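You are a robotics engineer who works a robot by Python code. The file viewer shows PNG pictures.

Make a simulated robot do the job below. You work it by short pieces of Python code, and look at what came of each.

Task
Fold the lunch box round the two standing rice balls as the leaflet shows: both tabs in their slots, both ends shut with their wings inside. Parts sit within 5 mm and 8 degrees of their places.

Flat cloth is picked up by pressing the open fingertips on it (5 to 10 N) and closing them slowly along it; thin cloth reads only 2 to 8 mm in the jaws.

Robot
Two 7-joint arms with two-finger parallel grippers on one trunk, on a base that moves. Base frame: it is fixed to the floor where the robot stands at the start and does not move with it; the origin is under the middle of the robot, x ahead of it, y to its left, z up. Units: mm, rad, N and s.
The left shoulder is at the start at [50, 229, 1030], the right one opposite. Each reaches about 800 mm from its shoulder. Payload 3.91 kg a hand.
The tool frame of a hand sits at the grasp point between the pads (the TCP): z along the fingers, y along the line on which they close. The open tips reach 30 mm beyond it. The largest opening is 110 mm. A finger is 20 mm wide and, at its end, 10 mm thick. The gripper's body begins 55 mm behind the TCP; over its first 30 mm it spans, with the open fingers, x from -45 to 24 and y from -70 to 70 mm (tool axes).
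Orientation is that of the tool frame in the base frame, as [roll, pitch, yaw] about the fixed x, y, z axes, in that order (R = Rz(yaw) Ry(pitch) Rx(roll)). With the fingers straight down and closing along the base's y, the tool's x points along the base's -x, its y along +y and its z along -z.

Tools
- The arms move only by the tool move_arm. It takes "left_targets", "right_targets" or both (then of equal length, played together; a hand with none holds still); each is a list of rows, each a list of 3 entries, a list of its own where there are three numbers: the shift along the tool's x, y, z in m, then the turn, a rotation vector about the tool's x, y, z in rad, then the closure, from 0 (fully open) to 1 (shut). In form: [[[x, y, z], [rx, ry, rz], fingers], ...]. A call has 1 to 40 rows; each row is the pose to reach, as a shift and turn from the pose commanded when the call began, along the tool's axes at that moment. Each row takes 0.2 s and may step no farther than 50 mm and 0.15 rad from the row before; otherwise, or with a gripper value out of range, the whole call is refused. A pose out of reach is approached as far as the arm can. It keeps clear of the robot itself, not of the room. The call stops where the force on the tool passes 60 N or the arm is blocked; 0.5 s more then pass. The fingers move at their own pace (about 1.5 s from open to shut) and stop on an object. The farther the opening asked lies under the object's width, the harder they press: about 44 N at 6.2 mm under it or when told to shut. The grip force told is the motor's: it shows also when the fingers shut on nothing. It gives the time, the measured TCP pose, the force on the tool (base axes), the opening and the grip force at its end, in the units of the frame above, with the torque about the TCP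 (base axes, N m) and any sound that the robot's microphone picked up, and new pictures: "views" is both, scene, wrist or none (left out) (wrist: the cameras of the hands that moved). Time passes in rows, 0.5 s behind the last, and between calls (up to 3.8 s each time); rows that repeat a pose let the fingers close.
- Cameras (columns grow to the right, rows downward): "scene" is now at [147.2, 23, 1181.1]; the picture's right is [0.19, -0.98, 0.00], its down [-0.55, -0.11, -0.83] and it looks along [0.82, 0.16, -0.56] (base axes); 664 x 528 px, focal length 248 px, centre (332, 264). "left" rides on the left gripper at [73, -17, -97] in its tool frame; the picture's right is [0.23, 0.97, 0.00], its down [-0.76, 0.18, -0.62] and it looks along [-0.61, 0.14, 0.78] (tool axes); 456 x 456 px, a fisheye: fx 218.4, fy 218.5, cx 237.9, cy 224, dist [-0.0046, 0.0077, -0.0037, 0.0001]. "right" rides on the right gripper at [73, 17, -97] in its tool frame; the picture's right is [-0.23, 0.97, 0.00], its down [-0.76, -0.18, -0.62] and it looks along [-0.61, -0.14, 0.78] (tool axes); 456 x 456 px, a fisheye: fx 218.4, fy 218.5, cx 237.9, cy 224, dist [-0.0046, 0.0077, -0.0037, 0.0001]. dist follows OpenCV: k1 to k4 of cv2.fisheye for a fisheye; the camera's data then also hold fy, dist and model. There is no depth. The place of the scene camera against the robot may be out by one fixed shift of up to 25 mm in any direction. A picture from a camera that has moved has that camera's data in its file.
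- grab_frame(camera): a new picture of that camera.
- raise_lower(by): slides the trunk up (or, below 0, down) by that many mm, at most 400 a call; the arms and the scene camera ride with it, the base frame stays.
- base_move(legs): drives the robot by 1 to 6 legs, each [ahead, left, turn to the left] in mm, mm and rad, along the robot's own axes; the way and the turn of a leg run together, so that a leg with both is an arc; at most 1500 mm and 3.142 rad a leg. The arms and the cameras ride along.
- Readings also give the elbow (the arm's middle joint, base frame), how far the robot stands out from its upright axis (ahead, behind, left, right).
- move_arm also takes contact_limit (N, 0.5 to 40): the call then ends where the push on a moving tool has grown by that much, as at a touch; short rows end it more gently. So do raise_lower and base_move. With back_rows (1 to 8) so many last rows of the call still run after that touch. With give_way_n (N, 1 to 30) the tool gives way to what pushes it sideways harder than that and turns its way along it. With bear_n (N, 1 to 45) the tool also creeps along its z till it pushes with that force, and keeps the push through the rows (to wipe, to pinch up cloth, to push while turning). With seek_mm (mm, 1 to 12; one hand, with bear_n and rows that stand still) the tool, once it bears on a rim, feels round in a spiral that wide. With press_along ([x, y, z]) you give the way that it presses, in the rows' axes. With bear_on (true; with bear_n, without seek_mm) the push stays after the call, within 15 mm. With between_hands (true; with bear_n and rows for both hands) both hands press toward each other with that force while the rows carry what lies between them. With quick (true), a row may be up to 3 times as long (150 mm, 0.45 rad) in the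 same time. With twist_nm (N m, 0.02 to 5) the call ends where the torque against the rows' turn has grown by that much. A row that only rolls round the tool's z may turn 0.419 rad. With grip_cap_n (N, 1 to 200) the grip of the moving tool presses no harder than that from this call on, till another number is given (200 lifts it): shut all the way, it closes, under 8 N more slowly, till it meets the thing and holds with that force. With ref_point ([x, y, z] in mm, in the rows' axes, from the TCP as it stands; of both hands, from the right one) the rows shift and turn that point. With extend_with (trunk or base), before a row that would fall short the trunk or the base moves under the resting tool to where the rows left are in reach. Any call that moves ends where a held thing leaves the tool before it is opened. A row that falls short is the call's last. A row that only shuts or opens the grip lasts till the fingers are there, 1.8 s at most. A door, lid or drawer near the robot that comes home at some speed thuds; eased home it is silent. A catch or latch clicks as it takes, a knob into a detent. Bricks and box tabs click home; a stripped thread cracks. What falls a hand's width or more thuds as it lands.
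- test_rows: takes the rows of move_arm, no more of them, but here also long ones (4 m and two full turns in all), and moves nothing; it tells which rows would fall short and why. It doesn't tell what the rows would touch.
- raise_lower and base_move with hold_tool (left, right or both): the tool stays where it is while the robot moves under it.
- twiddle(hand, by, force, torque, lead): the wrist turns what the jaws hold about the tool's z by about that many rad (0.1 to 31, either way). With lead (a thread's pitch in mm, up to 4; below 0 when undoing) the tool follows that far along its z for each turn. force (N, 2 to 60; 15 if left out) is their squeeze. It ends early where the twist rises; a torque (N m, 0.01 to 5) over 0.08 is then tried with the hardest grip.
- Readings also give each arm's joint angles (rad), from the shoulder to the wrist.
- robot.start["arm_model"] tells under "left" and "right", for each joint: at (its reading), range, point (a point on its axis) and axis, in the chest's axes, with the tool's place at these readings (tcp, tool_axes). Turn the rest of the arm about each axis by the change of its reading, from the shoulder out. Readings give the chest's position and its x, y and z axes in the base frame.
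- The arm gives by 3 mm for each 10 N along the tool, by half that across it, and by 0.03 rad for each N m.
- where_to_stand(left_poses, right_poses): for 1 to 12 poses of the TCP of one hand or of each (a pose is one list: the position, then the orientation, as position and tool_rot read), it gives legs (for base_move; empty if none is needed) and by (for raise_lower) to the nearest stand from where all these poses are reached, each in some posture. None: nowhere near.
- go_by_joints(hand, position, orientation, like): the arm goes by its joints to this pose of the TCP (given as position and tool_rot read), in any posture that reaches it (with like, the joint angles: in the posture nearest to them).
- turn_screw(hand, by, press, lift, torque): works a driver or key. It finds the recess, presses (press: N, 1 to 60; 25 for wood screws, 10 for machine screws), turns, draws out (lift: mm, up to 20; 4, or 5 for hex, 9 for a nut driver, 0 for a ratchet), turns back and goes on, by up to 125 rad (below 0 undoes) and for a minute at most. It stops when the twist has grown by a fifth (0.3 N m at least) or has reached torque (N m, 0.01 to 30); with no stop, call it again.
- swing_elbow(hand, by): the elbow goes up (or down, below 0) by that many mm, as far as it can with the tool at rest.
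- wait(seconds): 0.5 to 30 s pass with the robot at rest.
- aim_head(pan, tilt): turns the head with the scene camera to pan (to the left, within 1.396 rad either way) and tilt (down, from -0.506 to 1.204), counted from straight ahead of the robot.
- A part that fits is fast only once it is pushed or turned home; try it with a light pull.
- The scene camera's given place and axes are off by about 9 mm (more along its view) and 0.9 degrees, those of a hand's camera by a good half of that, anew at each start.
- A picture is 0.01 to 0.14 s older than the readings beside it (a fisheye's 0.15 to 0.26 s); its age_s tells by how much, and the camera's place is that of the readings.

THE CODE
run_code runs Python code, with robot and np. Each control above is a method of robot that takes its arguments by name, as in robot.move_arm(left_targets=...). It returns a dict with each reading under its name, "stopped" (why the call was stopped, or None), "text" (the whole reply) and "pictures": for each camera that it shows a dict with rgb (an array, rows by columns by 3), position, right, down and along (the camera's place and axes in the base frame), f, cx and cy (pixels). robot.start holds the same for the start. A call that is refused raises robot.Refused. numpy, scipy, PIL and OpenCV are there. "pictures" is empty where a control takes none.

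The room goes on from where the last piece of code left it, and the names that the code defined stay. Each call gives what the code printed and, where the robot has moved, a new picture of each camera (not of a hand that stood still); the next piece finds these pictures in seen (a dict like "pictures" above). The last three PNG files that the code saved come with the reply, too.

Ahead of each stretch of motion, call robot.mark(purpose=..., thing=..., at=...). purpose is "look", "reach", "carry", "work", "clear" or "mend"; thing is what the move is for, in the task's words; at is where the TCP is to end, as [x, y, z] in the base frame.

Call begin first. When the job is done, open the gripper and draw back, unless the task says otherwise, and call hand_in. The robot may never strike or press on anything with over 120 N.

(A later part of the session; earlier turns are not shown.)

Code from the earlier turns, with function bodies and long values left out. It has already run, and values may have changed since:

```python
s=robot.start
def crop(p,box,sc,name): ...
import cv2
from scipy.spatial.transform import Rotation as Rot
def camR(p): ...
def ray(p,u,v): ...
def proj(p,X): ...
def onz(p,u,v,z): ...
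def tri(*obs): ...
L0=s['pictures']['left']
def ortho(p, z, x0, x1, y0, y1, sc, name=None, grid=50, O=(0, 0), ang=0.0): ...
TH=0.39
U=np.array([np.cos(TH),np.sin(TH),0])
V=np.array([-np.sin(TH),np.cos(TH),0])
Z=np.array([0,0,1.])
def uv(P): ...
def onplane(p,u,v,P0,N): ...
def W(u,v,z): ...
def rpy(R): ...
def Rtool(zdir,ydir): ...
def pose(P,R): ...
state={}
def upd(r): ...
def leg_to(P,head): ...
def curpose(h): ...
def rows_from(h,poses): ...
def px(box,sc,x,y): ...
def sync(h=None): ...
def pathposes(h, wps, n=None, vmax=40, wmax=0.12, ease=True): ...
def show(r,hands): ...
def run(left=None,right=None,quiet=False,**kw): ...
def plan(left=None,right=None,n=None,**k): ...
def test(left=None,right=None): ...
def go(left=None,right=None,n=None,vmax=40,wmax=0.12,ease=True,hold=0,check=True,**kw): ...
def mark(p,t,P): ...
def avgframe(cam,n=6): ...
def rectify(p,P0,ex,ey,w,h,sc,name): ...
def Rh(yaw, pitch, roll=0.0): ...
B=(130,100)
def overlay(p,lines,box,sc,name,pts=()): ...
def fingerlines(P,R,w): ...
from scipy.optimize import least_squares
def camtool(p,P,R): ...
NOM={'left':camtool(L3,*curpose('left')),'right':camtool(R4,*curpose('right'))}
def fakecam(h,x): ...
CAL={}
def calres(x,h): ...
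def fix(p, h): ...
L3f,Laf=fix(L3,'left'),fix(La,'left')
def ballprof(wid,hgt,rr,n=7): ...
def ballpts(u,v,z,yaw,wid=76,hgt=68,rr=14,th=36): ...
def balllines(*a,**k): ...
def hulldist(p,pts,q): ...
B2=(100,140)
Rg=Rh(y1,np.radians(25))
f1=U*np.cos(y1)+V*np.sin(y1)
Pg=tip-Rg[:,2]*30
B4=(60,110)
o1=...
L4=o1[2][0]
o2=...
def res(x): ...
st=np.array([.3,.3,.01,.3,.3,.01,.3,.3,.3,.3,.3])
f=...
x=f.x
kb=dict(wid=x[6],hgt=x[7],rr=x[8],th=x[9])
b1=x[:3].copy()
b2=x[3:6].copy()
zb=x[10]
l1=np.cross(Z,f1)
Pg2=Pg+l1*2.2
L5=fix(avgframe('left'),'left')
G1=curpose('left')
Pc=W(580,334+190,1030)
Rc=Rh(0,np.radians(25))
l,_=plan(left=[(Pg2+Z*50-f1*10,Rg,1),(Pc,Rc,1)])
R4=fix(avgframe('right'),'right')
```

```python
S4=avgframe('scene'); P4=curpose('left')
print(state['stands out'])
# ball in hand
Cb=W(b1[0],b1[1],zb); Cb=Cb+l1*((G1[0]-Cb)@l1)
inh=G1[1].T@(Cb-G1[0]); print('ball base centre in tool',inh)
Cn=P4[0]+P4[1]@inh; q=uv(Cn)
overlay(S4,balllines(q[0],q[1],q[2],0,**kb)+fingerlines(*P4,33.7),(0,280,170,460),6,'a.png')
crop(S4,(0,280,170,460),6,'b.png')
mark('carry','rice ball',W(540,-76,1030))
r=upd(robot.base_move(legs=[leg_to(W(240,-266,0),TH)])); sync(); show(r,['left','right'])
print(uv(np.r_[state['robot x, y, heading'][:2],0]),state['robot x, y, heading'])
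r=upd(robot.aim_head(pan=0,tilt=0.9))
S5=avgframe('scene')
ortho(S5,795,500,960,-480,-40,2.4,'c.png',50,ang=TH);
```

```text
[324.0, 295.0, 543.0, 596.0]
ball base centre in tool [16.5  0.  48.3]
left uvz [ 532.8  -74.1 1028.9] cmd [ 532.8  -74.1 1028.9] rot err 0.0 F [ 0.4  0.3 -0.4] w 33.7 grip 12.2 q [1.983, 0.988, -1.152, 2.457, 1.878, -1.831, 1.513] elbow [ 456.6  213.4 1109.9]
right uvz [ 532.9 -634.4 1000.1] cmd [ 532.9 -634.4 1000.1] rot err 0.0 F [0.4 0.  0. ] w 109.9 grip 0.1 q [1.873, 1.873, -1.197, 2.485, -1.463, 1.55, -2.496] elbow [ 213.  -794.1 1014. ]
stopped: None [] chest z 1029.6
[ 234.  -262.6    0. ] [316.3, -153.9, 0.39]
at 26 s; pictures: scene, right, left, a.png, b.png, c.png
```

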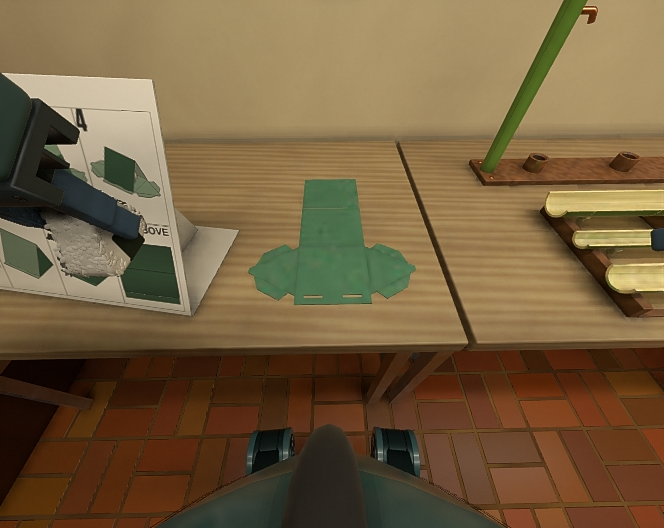

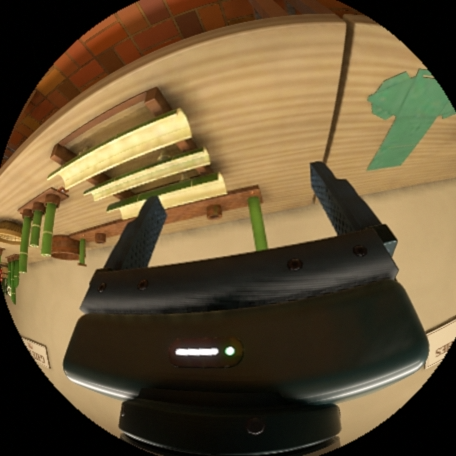

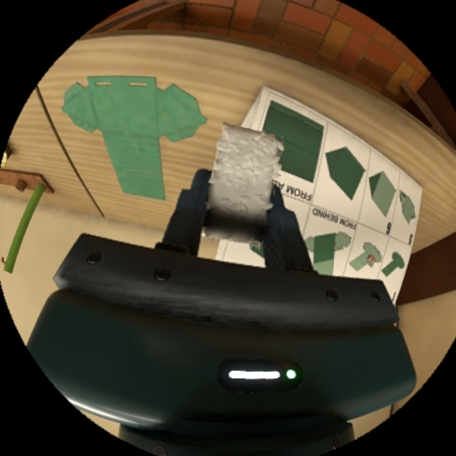

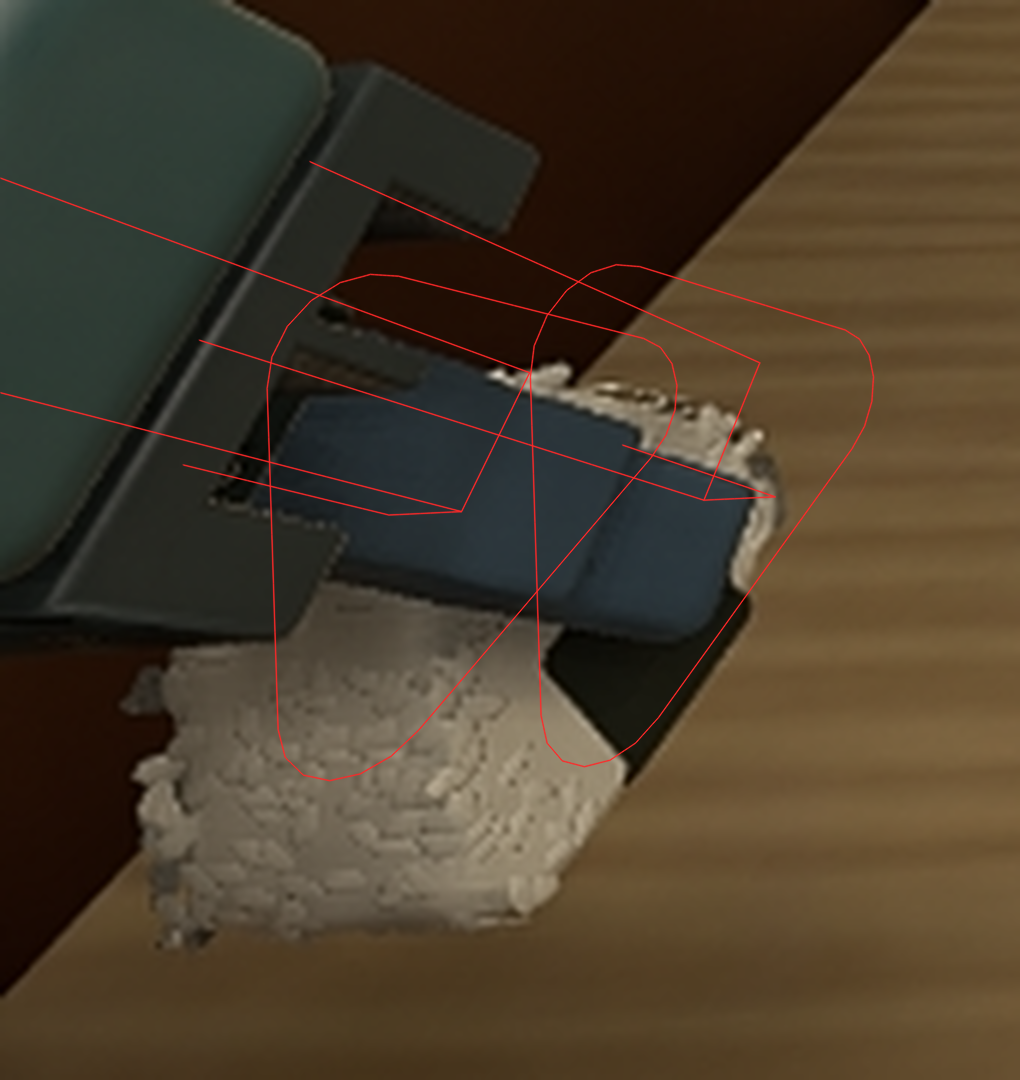

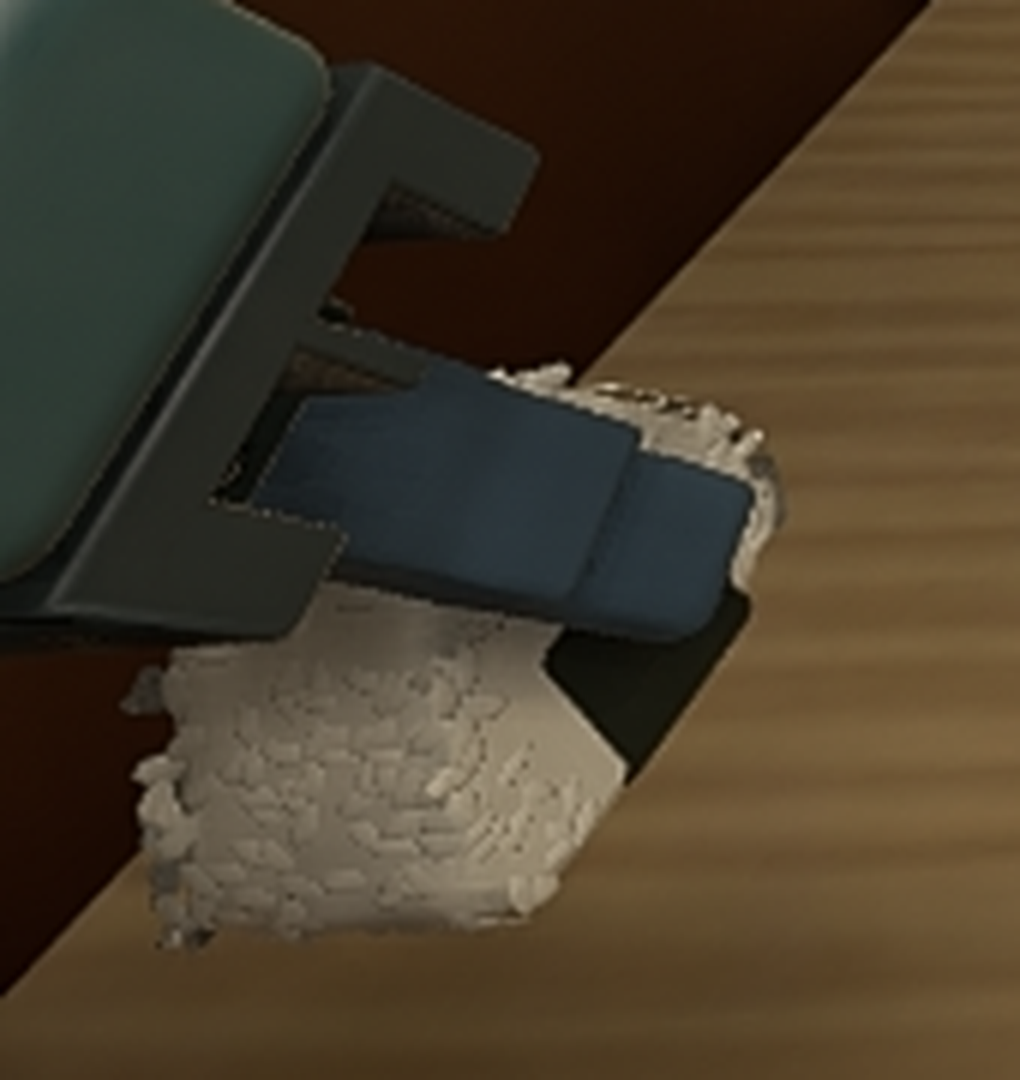

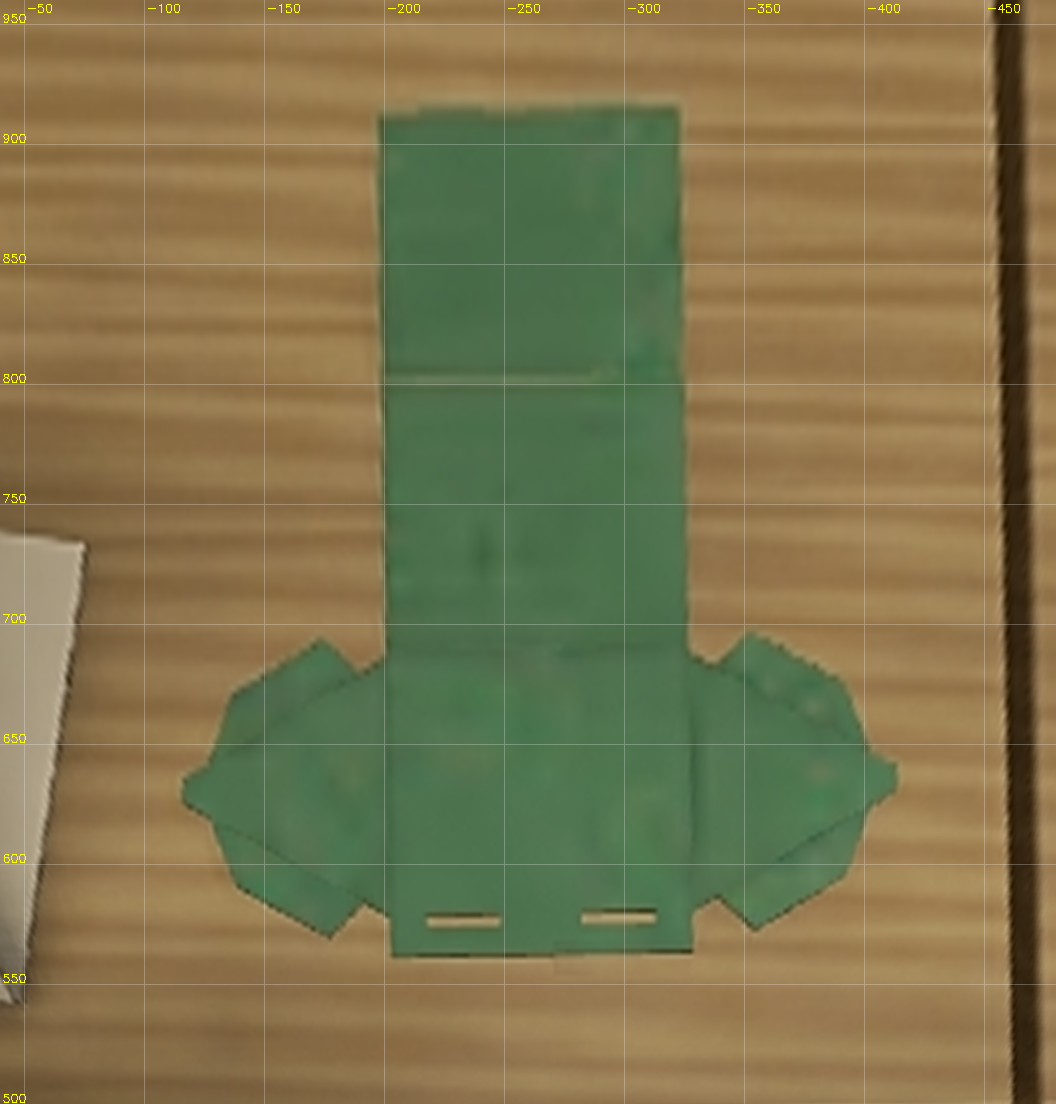

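```python
L6r=avgframe('left',10);R5r=avgframe('right',10);S5=avgframe('scene',10); P5=curpose('left'); P5r=curpose('right')
ortho(fix(L6r,'left'),801,560,960,-430,-100,3,'a.png',50,ang=TH)
crop(S5,(240,170,425,315),7,'b.png')
crop(S5,(0,140,180,290),7,'c.png')
```

```text
at 26 s; pictures: a.png, b.png, c.png
```

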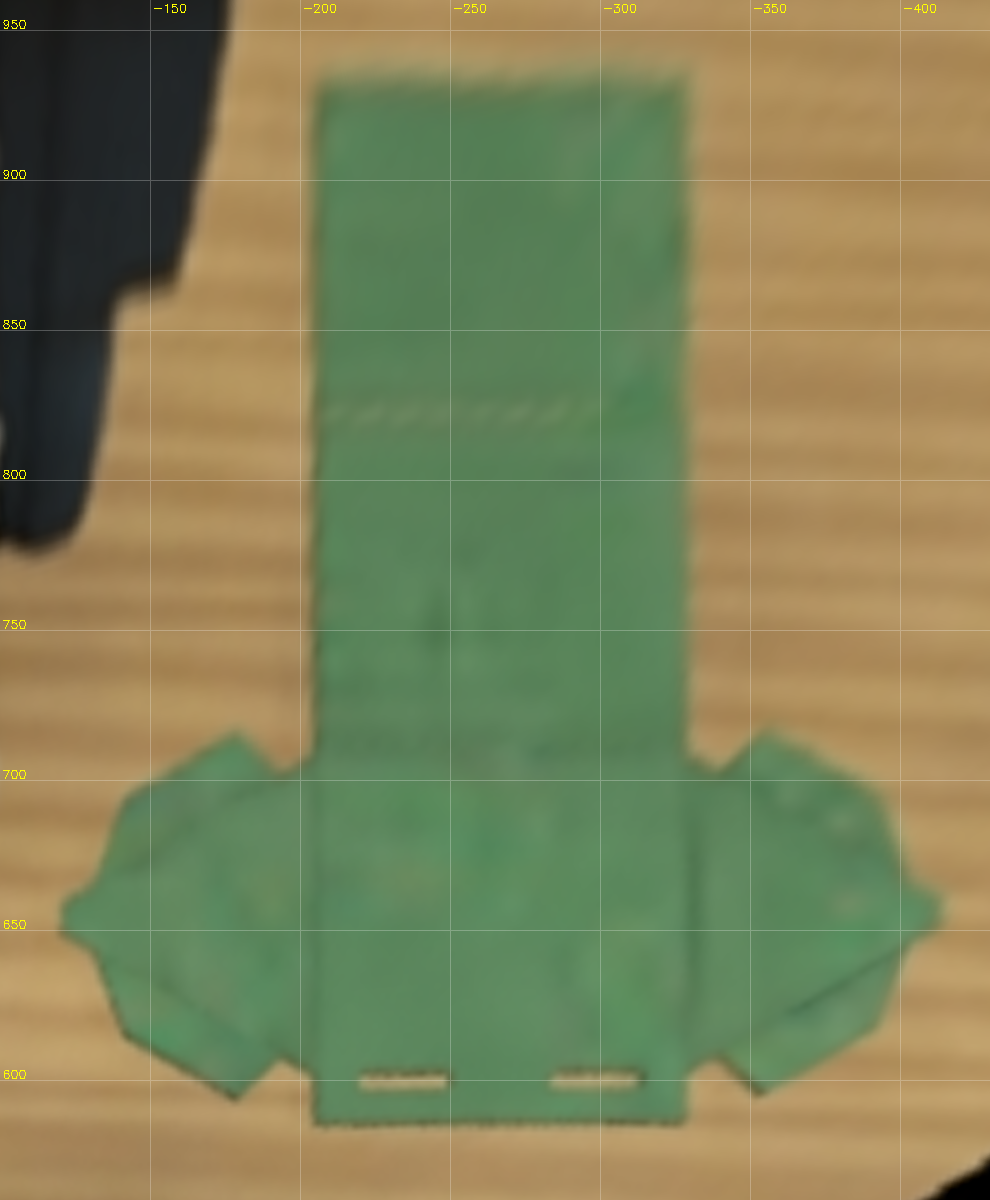

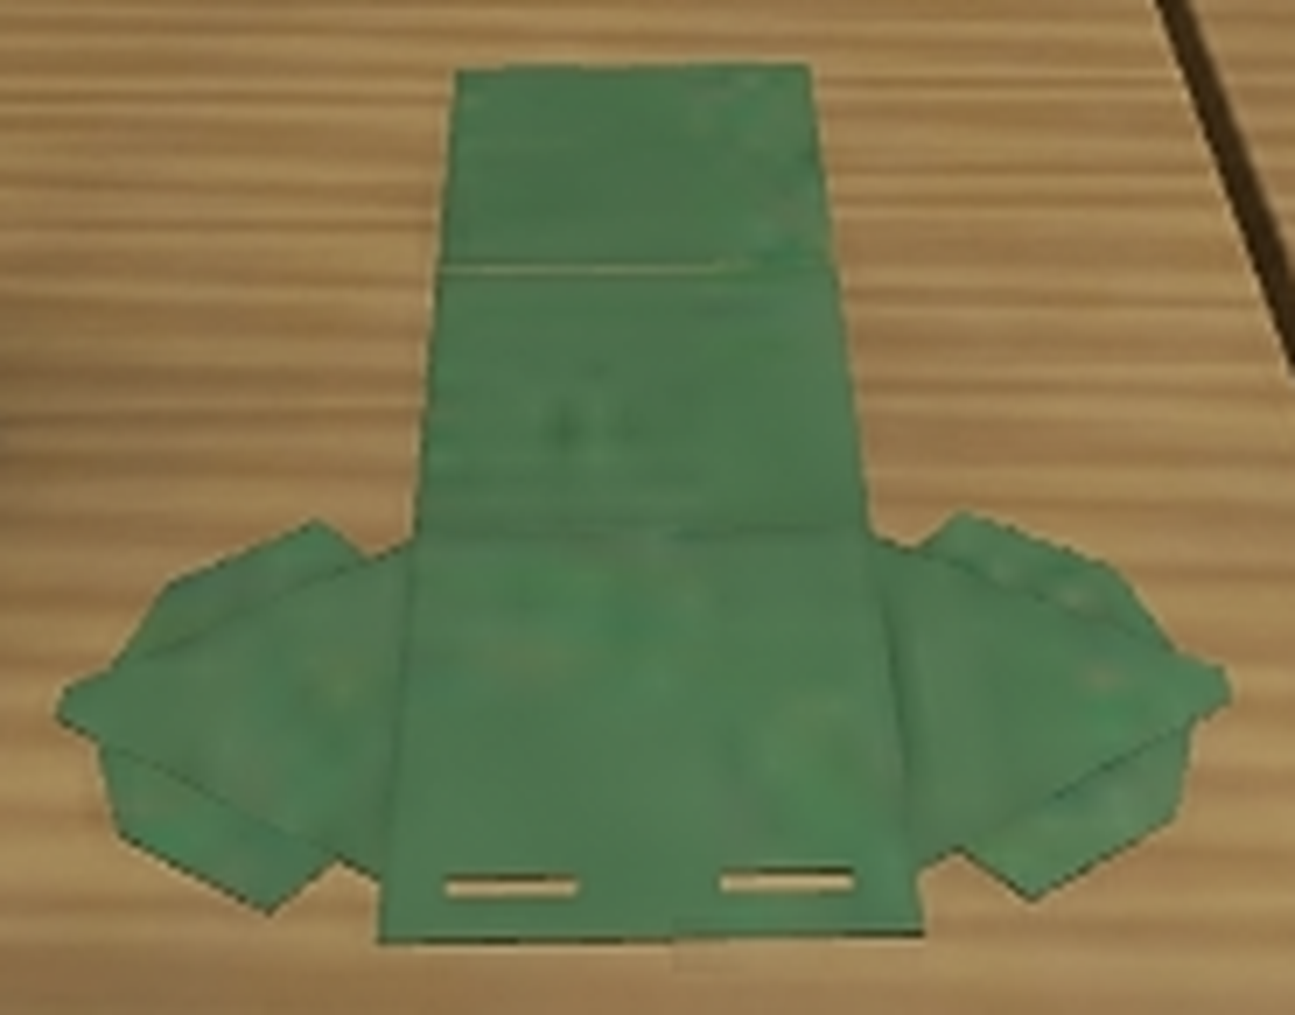

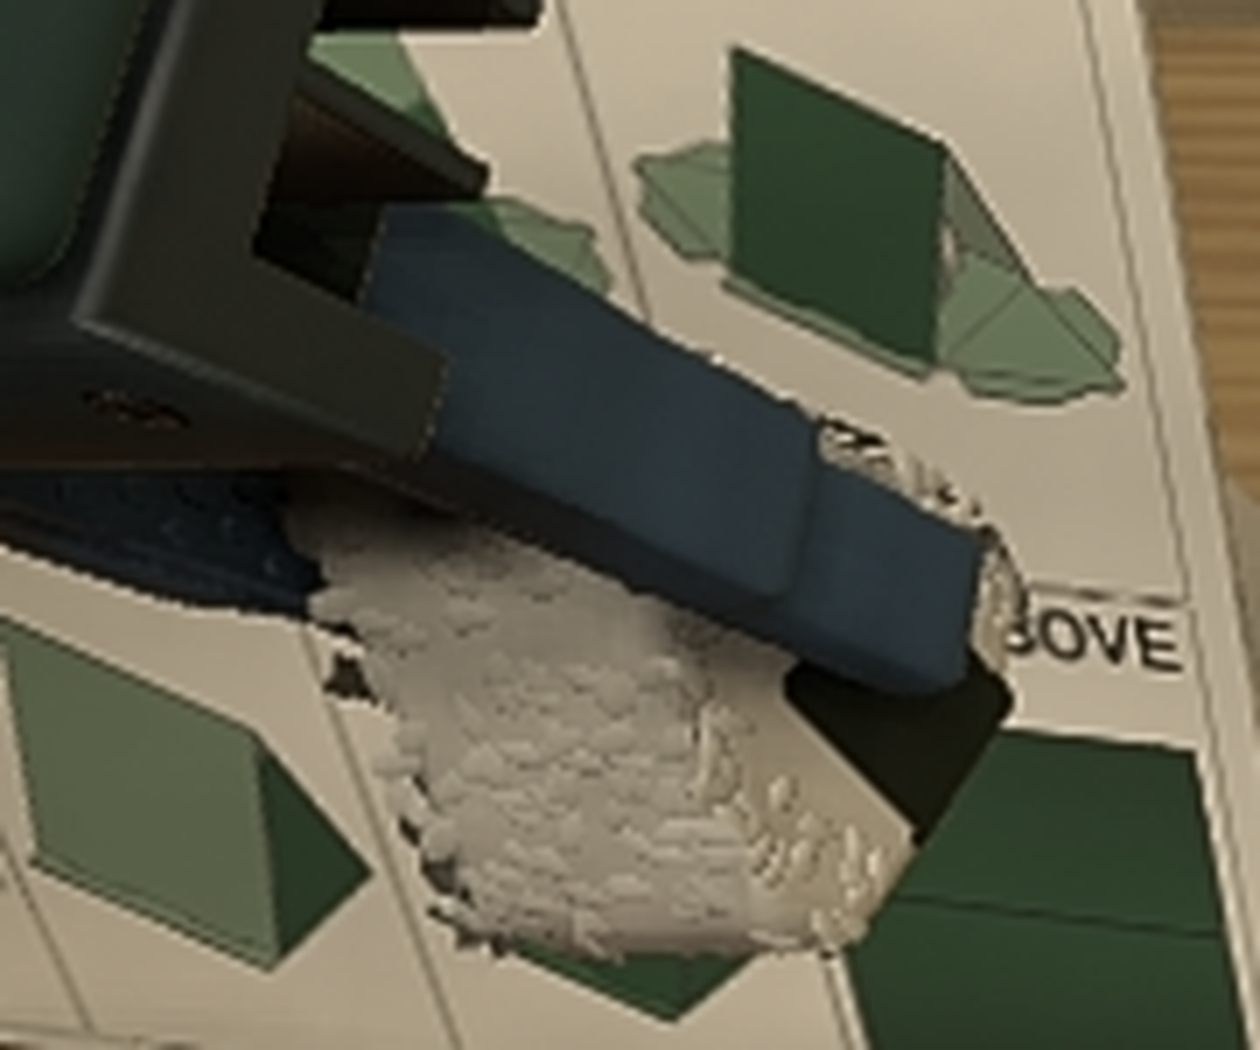

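```python
def gcontour(p,minarea=300,thr=None):
    im=p['rgb'].astype(np.float32); g=(im[...,1]-im[...,0])/(im[...,1]+im[...,0]+20)
    g=cv2.resize(g,None,fx=4,fy=4,interpolation=cv2.INTER_CUBIC)
    cs,_=cv2.findContours((g>(0.04 if thr is None else thr)).astype(np.uint8),cv2.RETR_LIST,cv2.CHAIN_APPROX_NONE)
    return np.concatenate([(c[:,0,:]+0.5)/4-0.5 for c in cs if len(c)>40])
# box frame: a along depth (0 = centre of the ends), b to the left
def outline(d):
    Wd,lip,hb,far,tb,tipb,tipa,w0b,w1a,w1b,w2a,w2b,w3b=d
    ea=lambda b:tb+(tipa-tb)*b/tipb
    half=[(-lip,Wd),(-tb,Wd),(-ea(w0b),Wd+w0b),(-w1a,Wd+w1b),(-w2a,Wd+w2b),(-ea(w3b),Wd+w3b),(-tipa,Wd+tipb),(tipa,Wd+tipb),(ea(w3b),Wd+w3b),(w2a,Wd+w2b),(w1a,Wd+w1b),(ea(w0b),Wd+w0b),(tb,Wd),(far,Wd)]
    return np.array(half+[(a,-b) for a,b in half[::-1]])
def boxP(bp,a,b,h=0):
    f=U*np.cos(bp[3])+V*np.sin(bp[3]); l=np.cross(Z,f)
    return W(*bp[:3])+np.multiply.outer(a,f)+np.multiply.outer(b,l)+np.multiply.outer(h,Z)
def polydist(Q,poly):
    A=poly;B_=np.roll(poly,-1,0);D=B_-A
    t=np.clip(((Q[:,None]-A)*D).sum(2)/np.maximum((D*D).sum(1),1e-9),0,1); E=Q[:,None]-A-t[...,None]*D; dd=np.linalg.norm(E,axis=2); i=dd.argmin(1); k=np.arange(len(Q))
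    return dd[k,i]*np.sign(D[i,0]*E[k,i,1]-D[i,1]*E[k,i,0])
def dens(P,n=4): return np.concatenate([np.linspace(a,b,n,endpoint=False) for a,b in zip(P,np.roll(P,-1,0))])
def fixs(p,x):
    M=camR(p); q=dict(p); q['position']=np.array(p['position'])+M.T@x[:3]; q['right'],q['down'],q['along']=Rot.from_rotvec(x[3:]).as_matrix()@M; return q
R4r=dict(R4)
d0=np.array([62.5,69.5,54.5,281,52.5,85,5,12,61,26,40,63,73.])
bp0=np.array([654.5,-266.5,801,0.])
SC=np.array([0,0,0,0,0,0.]); SC[:3]=camR(S5)@(U*21+Z*6-V*2)
views=[('l',fix(L6r,'left')),('r',fix(R5r,'right')),('r',R4),('s',S5)]
def sel(p,bp,d,tol):
    Q=gcontour(p); o=outline(d); pp=proj(p,dens(boxP(bp,o[:,0],o[:,1]))); return Q[np.abs(polydist(Q,pp))<tol][::3]
fingS=[(P5[0]+P5[1]@np.array([-10,-24.5,30]),px((0,140),7,987,540)),(P5[0]+P5[1]@np.array([10,-24.5,30]),px((0,140),7,962,690))]
def res(x):
    bp=x[:4];d=x[4:17];o=outline(d);P=dens(boxP(bp,o[:,0],o[:,1]));r=[]
    for (k,p),Q in zip(views,Qs):
        if k=='s': p=fixs(p,x[17:23])
        r+=list(polydist(Q,proj(p,P))*0.5)
    for X,q in fingS: r+=list((proj(fixs(S5,x[17:23]),X)[0]-q)/1.5)
    return np.r_[r,x[20:23]/0.012,(x[6]-54.5)]
x=np.r_[bp0,d0,SC]
for tol in(4,2,1.5):
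    Qs=[sel(fixs(p,x[17:23]) if k=='s' else p,x[:4],x[4:17],tol) for k,p in views]
    f=least_squares(res,x,loss='soft_l1',f_scale=0.3,x_scale=np.r_[1,1,1,.01,np.ones(13),1,1,1,.003,.003,.003]); x=f.x
print([len(q) for q in Qs]); print(x[:3],np.degrees(x[3]),x[4:17],x[17:20],np.degrees(x[20:]),np.std(f.fun),f.fun[-8:])
bp=x[:4].copy();dims=x[4:17].copy();SC=x[17:23].copy()
o=outline(dims);OL=[np.r_[boxP(bp,o[:,0],o[:,1]),boxP(bp,o[:1,0],o[:1,1])]]
S5f=fixs(S5,SC)
overlay(S5f,OL,(240,170,425,315),7,'a.png');overlay(views[0][1],OL,(55,65,215,210),7,'b.png')
Cn=P5[0]+P5[1]@inh; q=uv(Cn)
overlay(S5f,balllines(q[0],q[1],q[2],0,**kb)+fingerlines(*P5,33.7),(0,140,180,290),7,'c.png');
```

```text
[594, 326, 553, 661]
[ 655.2 -266.3  801.6] 0.24653661882692496 [ 61.   69.   54.5 276.3  53.5  84.7   4.4  12.   60.   26.7  39.3  63.4  74.6] [ -1.2 -19.8  15.3] [-0.2 -0.4 -0.6] 0.19702820036662844 [-2.6  1.  -2.9  1.6 -0.3 -0.5 -0.9  0. ]
at 26 s; pictures: a.png, b.png, c.png
```

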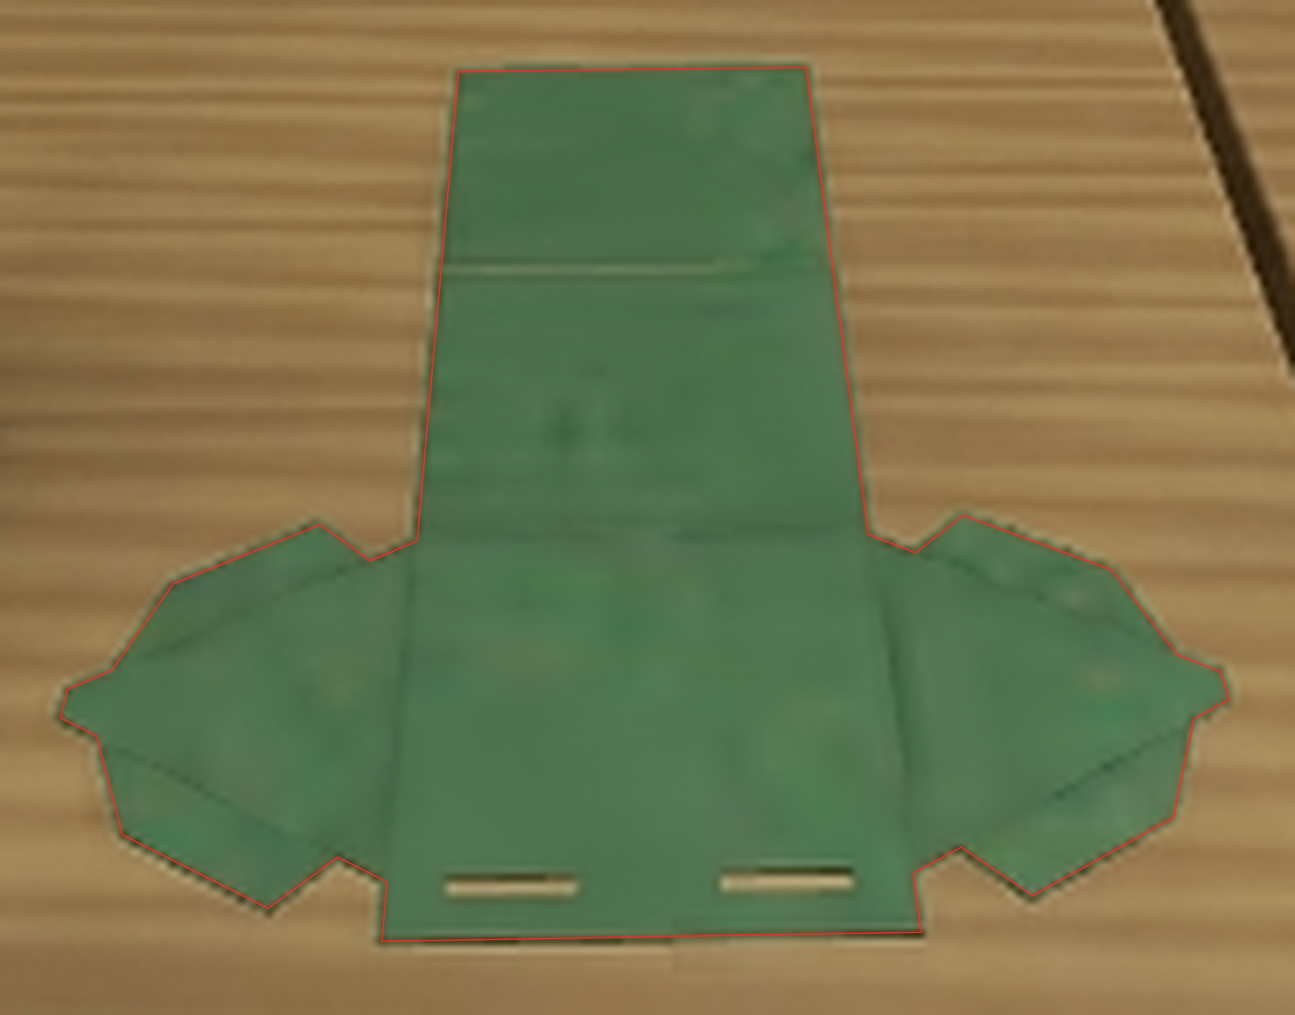

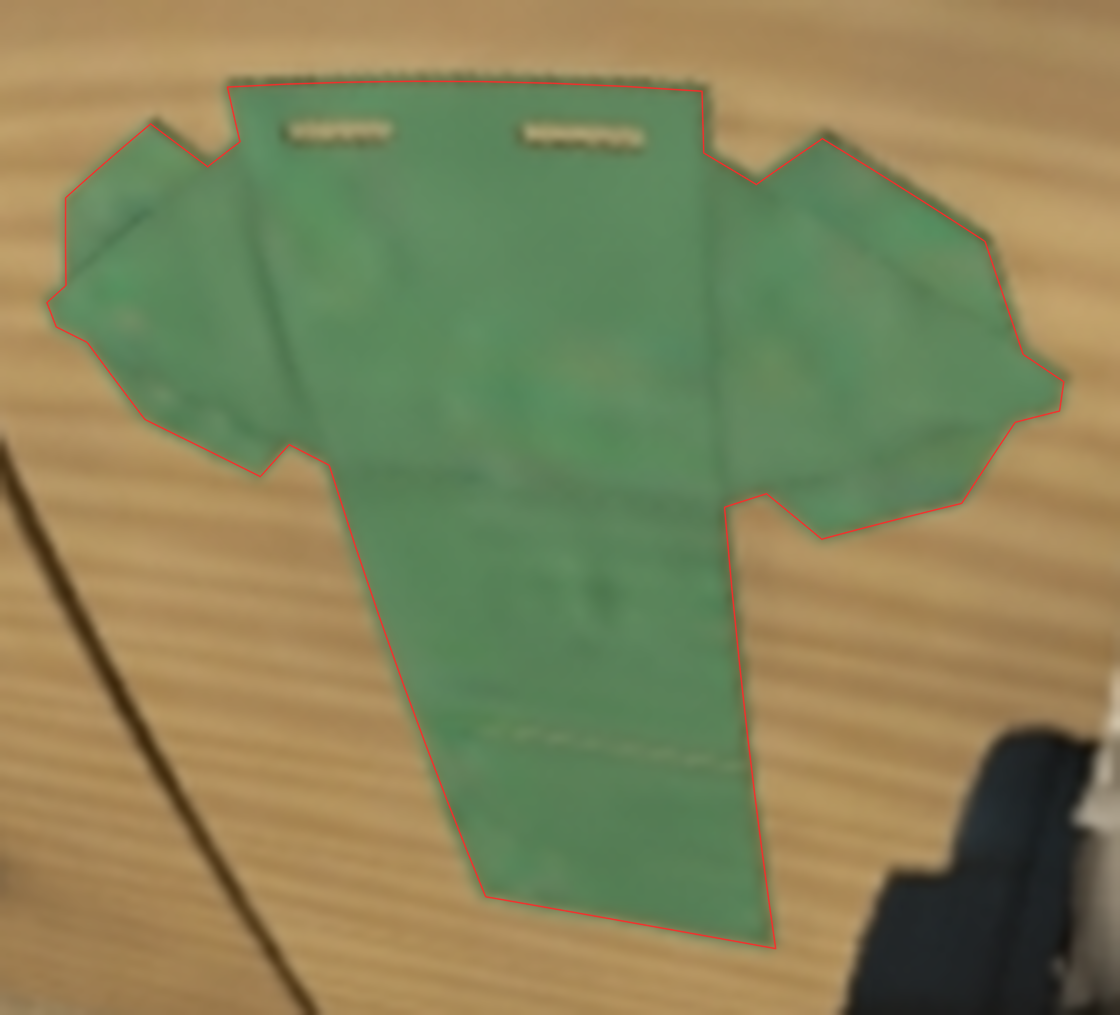

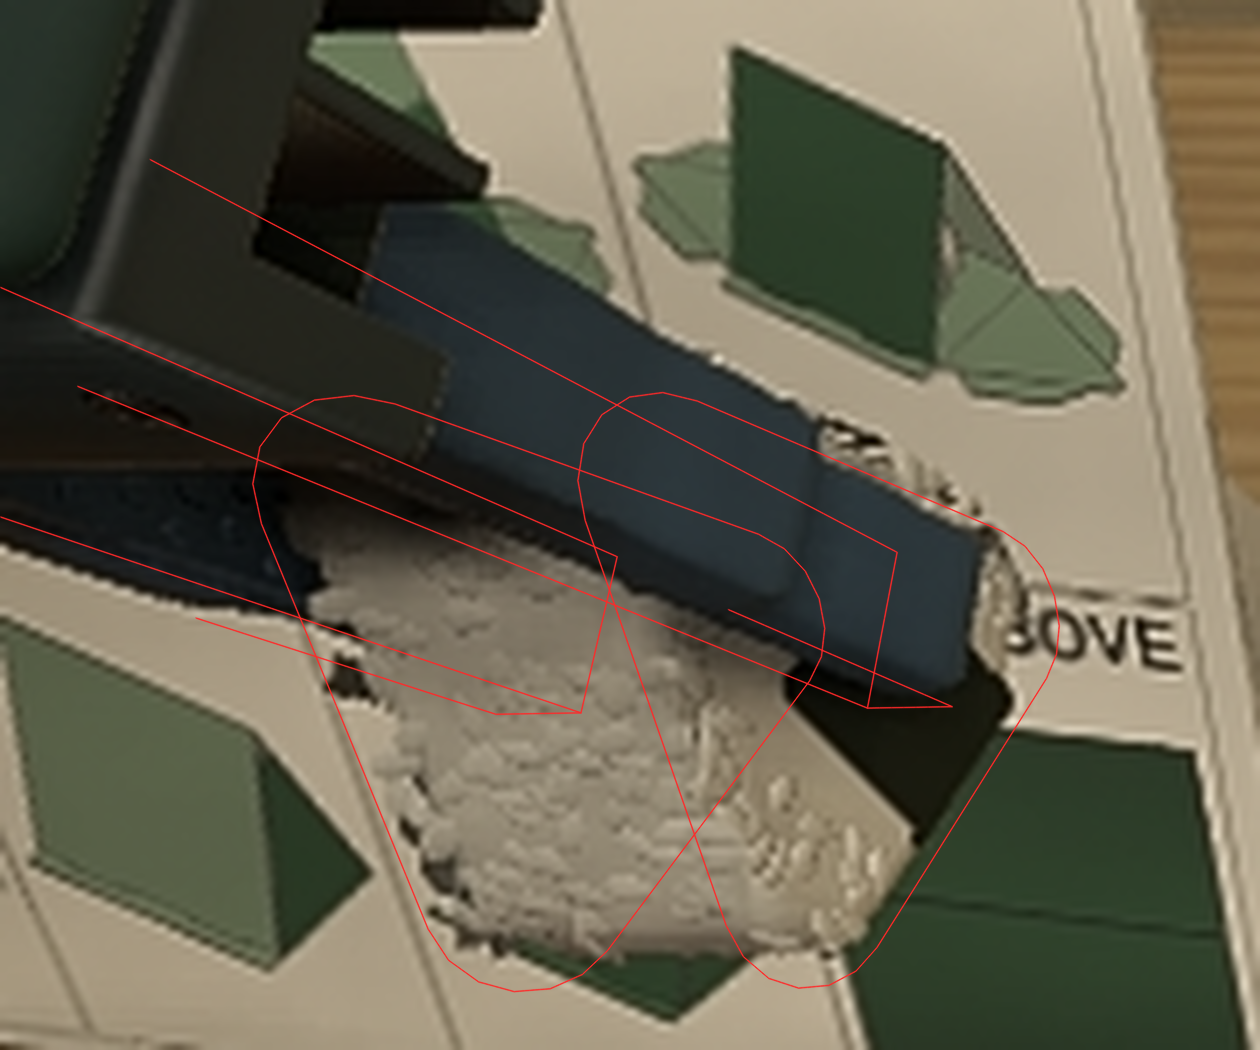

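```python
def intool(p,PR,q,y):
    P,R=PR; return R.T@(onplane(p,*q,P+R[:,1]*y,R[:,1])-P)
C=(0,140)
for nm,q,y in [('tip far',(987,540),-25),('tip near',(962,690),-25),('step far',(818,425),-32),('step near',(790,595),-32),('stepbase far',(822,462),-27),('nori a',(1015,700),-17),('nori b',(918,843),-17),('nori top',(785,688),-17),('far corner',(1028,600),-15),('near corner',(850,935),-15)]:
    print(nm,intool(S5f,P5,px(C,7,*q),y))
# finger side profile from the hand camera (face x=+10)
def intoolx(p,PR,q,x):
    P,R=PR; return R.T@(onplane(p,*q,P+R[:,0]*x,R[:,0])-P)
for q in [(573,68),(540,58),(505,58),(470,85),(435,125),(408,165),(342,175),(290,235),(240,300),(190,355),(118,442)]:
    print(q,intoolx(fix(L0,'left'),(np.array(s['left_position']),Rot.from_euler('xyz',s['left_tool_rot']).as_matrix()),px((60,150),6,*q),10)+np.array([0,54.95,0]))
```

```text
tip far [-12.9 -25.   33.1]
tip near [  6.7 -25.   33.4]
step far [-10.7 -32.    0.2]
step near [  8.1 -32.    1. ]
stepbase far [-10.  -27.    6.9]
nori a [  1.2 -17.   52.1]
nori b [ 23.8 -17.   40.7]
nori top [ 11.6 -17.   18.8]
far corner [-13.8 -15.   54. ]
near corner [ 36.4 -15.   35.7]
(573, 68) [10.   0.2 27.8]
(540, 58) [10. -4. 29.]
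(505, 58) [10.  -7.6 27.7]
(470, 85) [10.  -8.5 20.4]
(435, 125) [10.  -8.4 11.1]
(408, 165) [10.  -7.6  3.1]
(342, 175) [ 10.  -12.8  -0.3]
(290, 235) [ 10.  -12.6 -10.8]
(240, 300) [ 10.  -12.1 -20.4]
(190, 355) [ 10.  -12.5 -27.8]
(118, 442) [ 10.  -12.8 -38. ]
at 26 s; pictures: none, as the robot has not moved
```

```python
Rb=Rh(bp[3],np.radians(25))
T1=boxP(bp,-1.3-4.8,-22.3,0); T1[2]=853
mark('carry','rice ball',T1)
r=go(left=[(T1+Z*90-U*25+V*25,Rb,1),(T1+Z*9,Rb,1)],vmax=35)
L7=fix(avgframe('left'),'left');S6=fixs(avgframe('scene'),SC)
ctr=[[boxP(bp,0,-140),boxP(bp,0,140)],[boxP(bp,-69,0),boxP(bp,100,0)]]
overlay(L7,OL+ctr,(40,0,456,260),3.2,'a.png');overlay(S6,OL+ctr,(240,170,425,315),7,'b.png');
```

```text
left uvz [ 648.8 -284.7  863.3] cmd [ 649.2 -288.6  862. ] rot err 0.2 F [-0.1  0.6 -0.4] w 33.7 grip 12.0 q [1.716, 0.216, -1.684, 1.941, 1.243, -1.517, 1.758] elbow [ 591.6   13.1 1071.1]
stopped: None ["left joints allow a turn about the tool's z of: [4.712, -1.571]"] chest z 1029.8
at 29 s; pictures: scene, left, a.png, b.png
```

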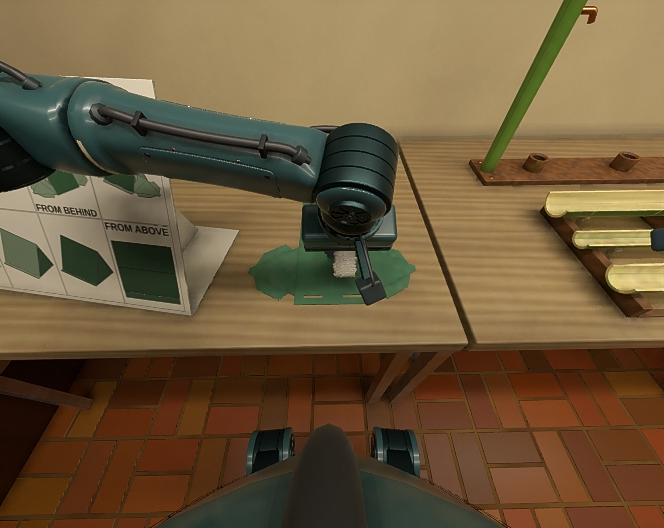

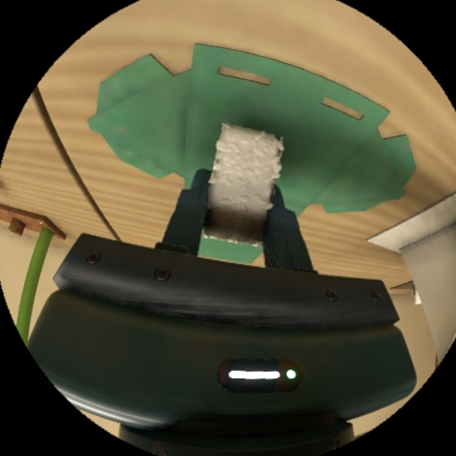

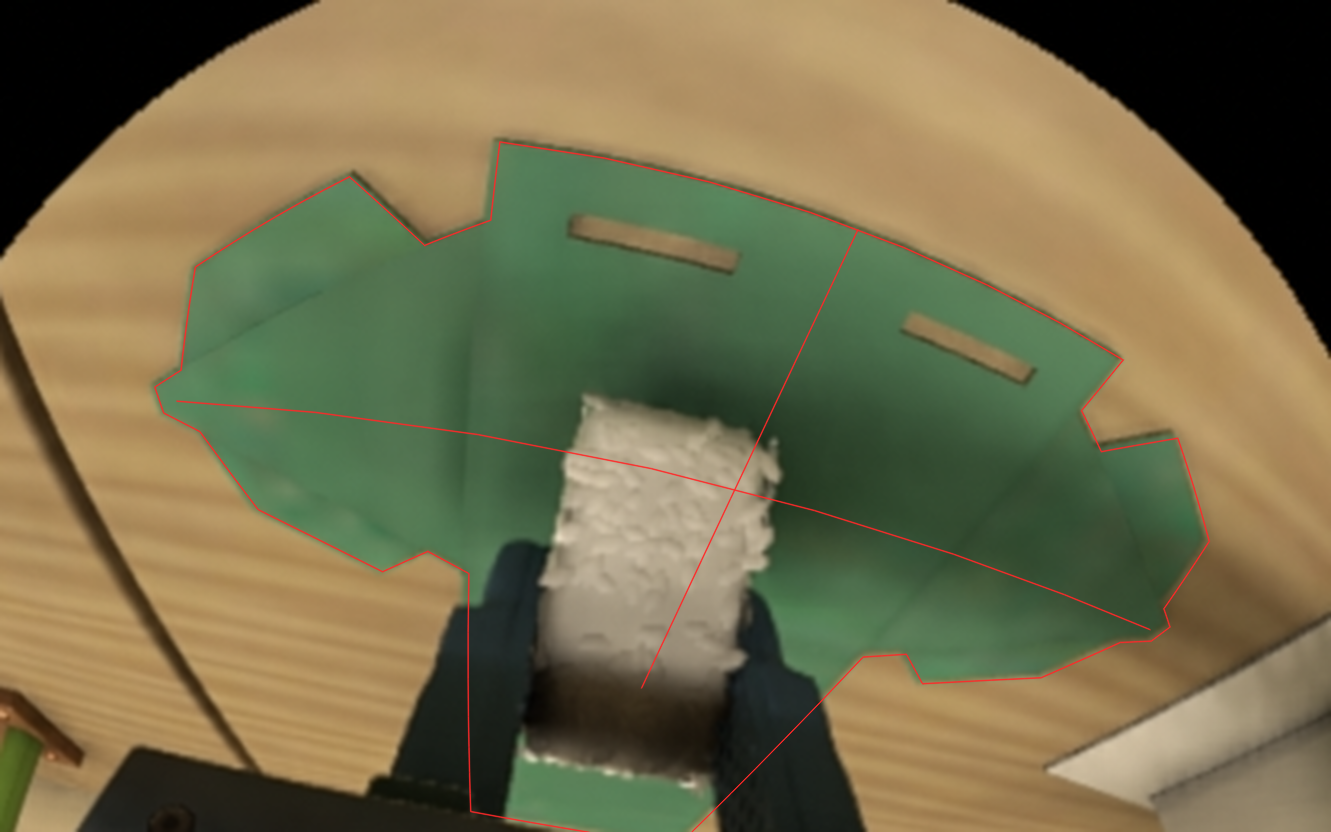

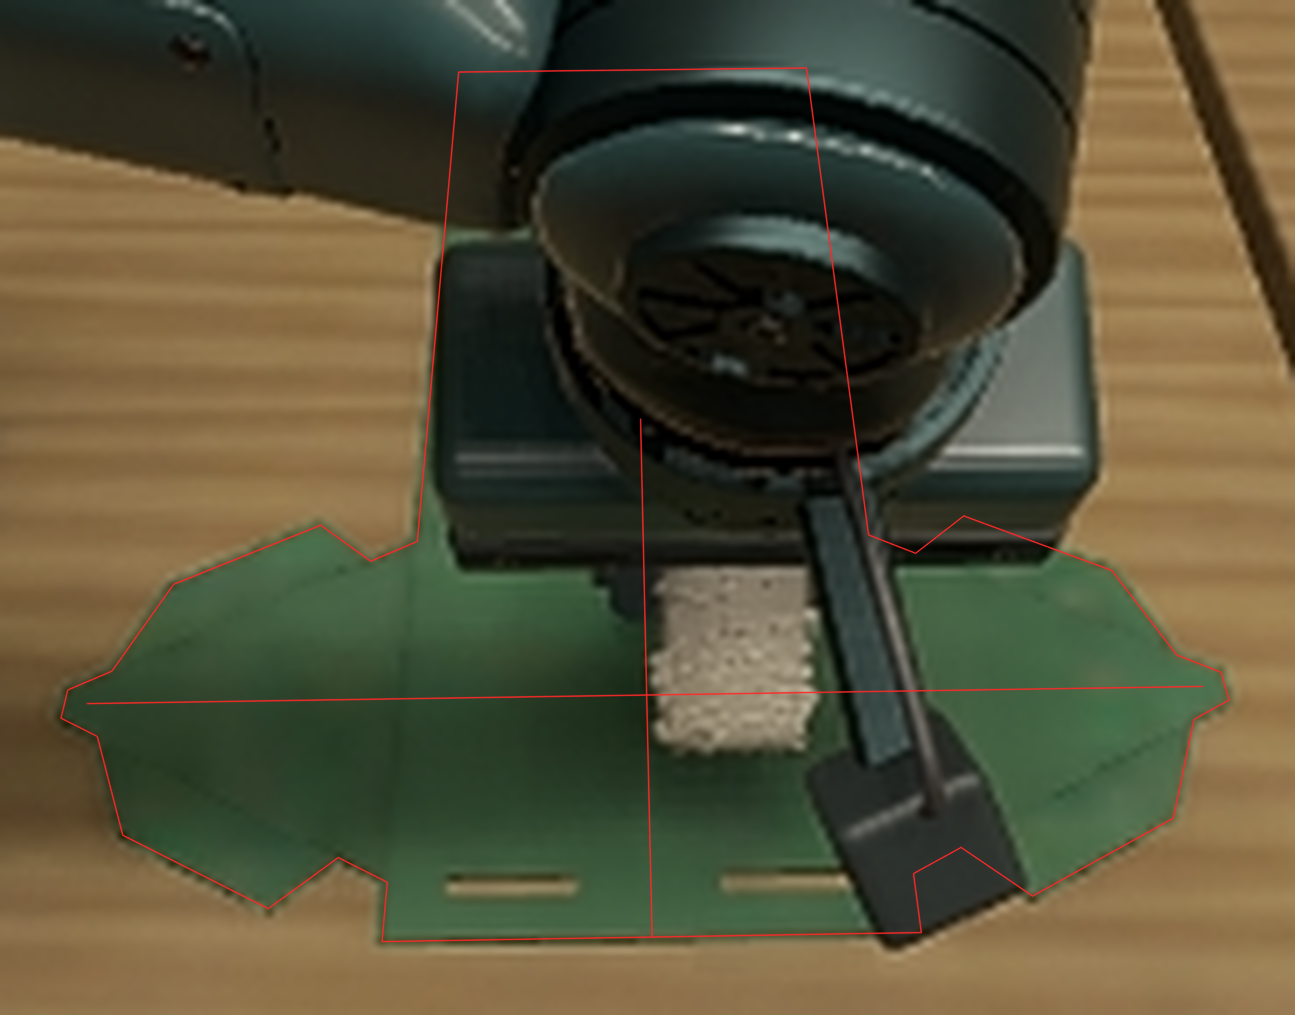

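```python
sync('left')
mark('carry','rice ball',T1)
ps=[(T1+Z*5,Rb,1),(T1+Z*3,Rb,1)]+[(T1+Z*z,Rb,1) for z in np.arange(2,-6.1,-1)]
r=run(left=ps,contact_limit=2.5)
```

```text
left uvz [ 650.5 -290.4  851.1] cmd [ 650.5 -290.4  851.1] rot err 0.0 F [-0.5 -0.5  1.2] w 33.7 grip 12.3 q [1.693, 0.199, -1.7, 1.925, 1.216, -1.506, 1.765] elbow [ 593.8    7.3 1063. ]
stopped: stopped in row 7 (left hand): the force on the tool changed by as much as was asked; the commanded pose now lies on the row's line, as far along as the tool got ["left joints allow a turn about the tool's z of: [4.887, -1.571]", "stopped in row 7 (left hand): the force on the tool changed by as much as was asked; the commanded pose now lies on the row's line, as far along as the tool got"] chest z 1029.8
at 31 s; pictures: scene, left
```

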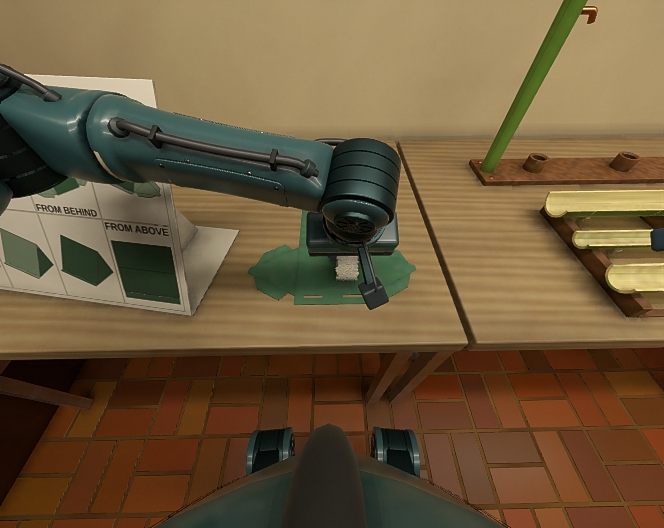

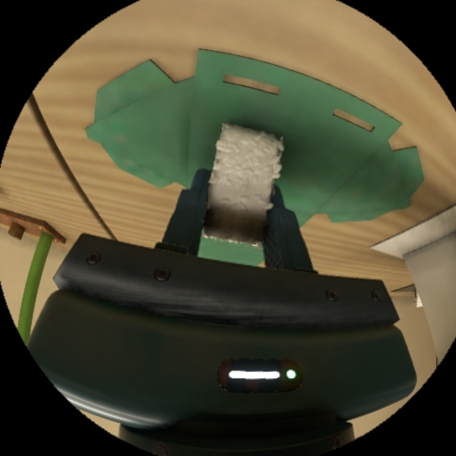

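```python
def fitbox(ps,bp0,fitz=False,amax=300,tols=(4,2,1.2)):
    o=outline(dims); x=np.array(bp0,float)
    for tol in tols:
        Qs=[]
        for p in ps:
            Q=sel(p,x,dims,tol); f_=U*np.cos(x[3])+V*np.sin(x[3])
            A=np.array([(onz(p,*q,x[2])-W(*x[:3]))@f_ for q in Q]); Qs.append(Q[A<amax])
        def res(y):
            P=dens(boxP(y,o[:,0],o[:,1])); return np.r_[np.concatenate([polydist(Q,proj(p,P)) for p,Q in zip(ps,Qs)]),(y[2]-bp0[2])*(0.01 if fitz else 100)]
        f=least_squares(res,x,loss='soft_l1',f_scale=0.4,x_scale=[1,1,1,.01]); x=f.x
    return x,np.std(f.fun),[len(q) for q in Qs]
L8=fix(avgframe('left'),'left')
for p in(L7,L8):
    print(fitbox([p],bp,True,60),fitbox([p],bp,False,60))
P,R=curpose('left'); print(uv(P), uv(np.array(L8['position'])-R@(NOM['left'][0]+CAL['left'][:3])))
def boxrel(bp,P):
    f=U*np.cos(bp[3])+V*np.sin(bp[3]); l=np.cross(Z,f); d=np.array(P)-W(*bp[:3]); return np.array([d@f,d@l,d[2]])
print(boxrel(fitbox([L8],bp,True,60)[0],P+R@np.array([16,0,46])))
```

```text
(array([ 655.5, -267.3,  800.6,    0. ]), np.float64(0.47408843999512223), [868]) (array([ 655.3, -267.1,  801.2,    0. ]), np.float64(1.6424558059577374), [871])
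(array([ 656.1, -266. ,  800.4,    0. ]), np.float64(0.4901567027678214), [887]) (array([ 655.9, -265.9,  800.9,    0. ]), np.float64(2.604397728359226), [883])
[ 650.5 -290.4  851.1] [ 651.9 -289.8  852.5]
[ -0.8 -24.4   2.2]
at 31 s; pictures: none, as the robot has not moved
```

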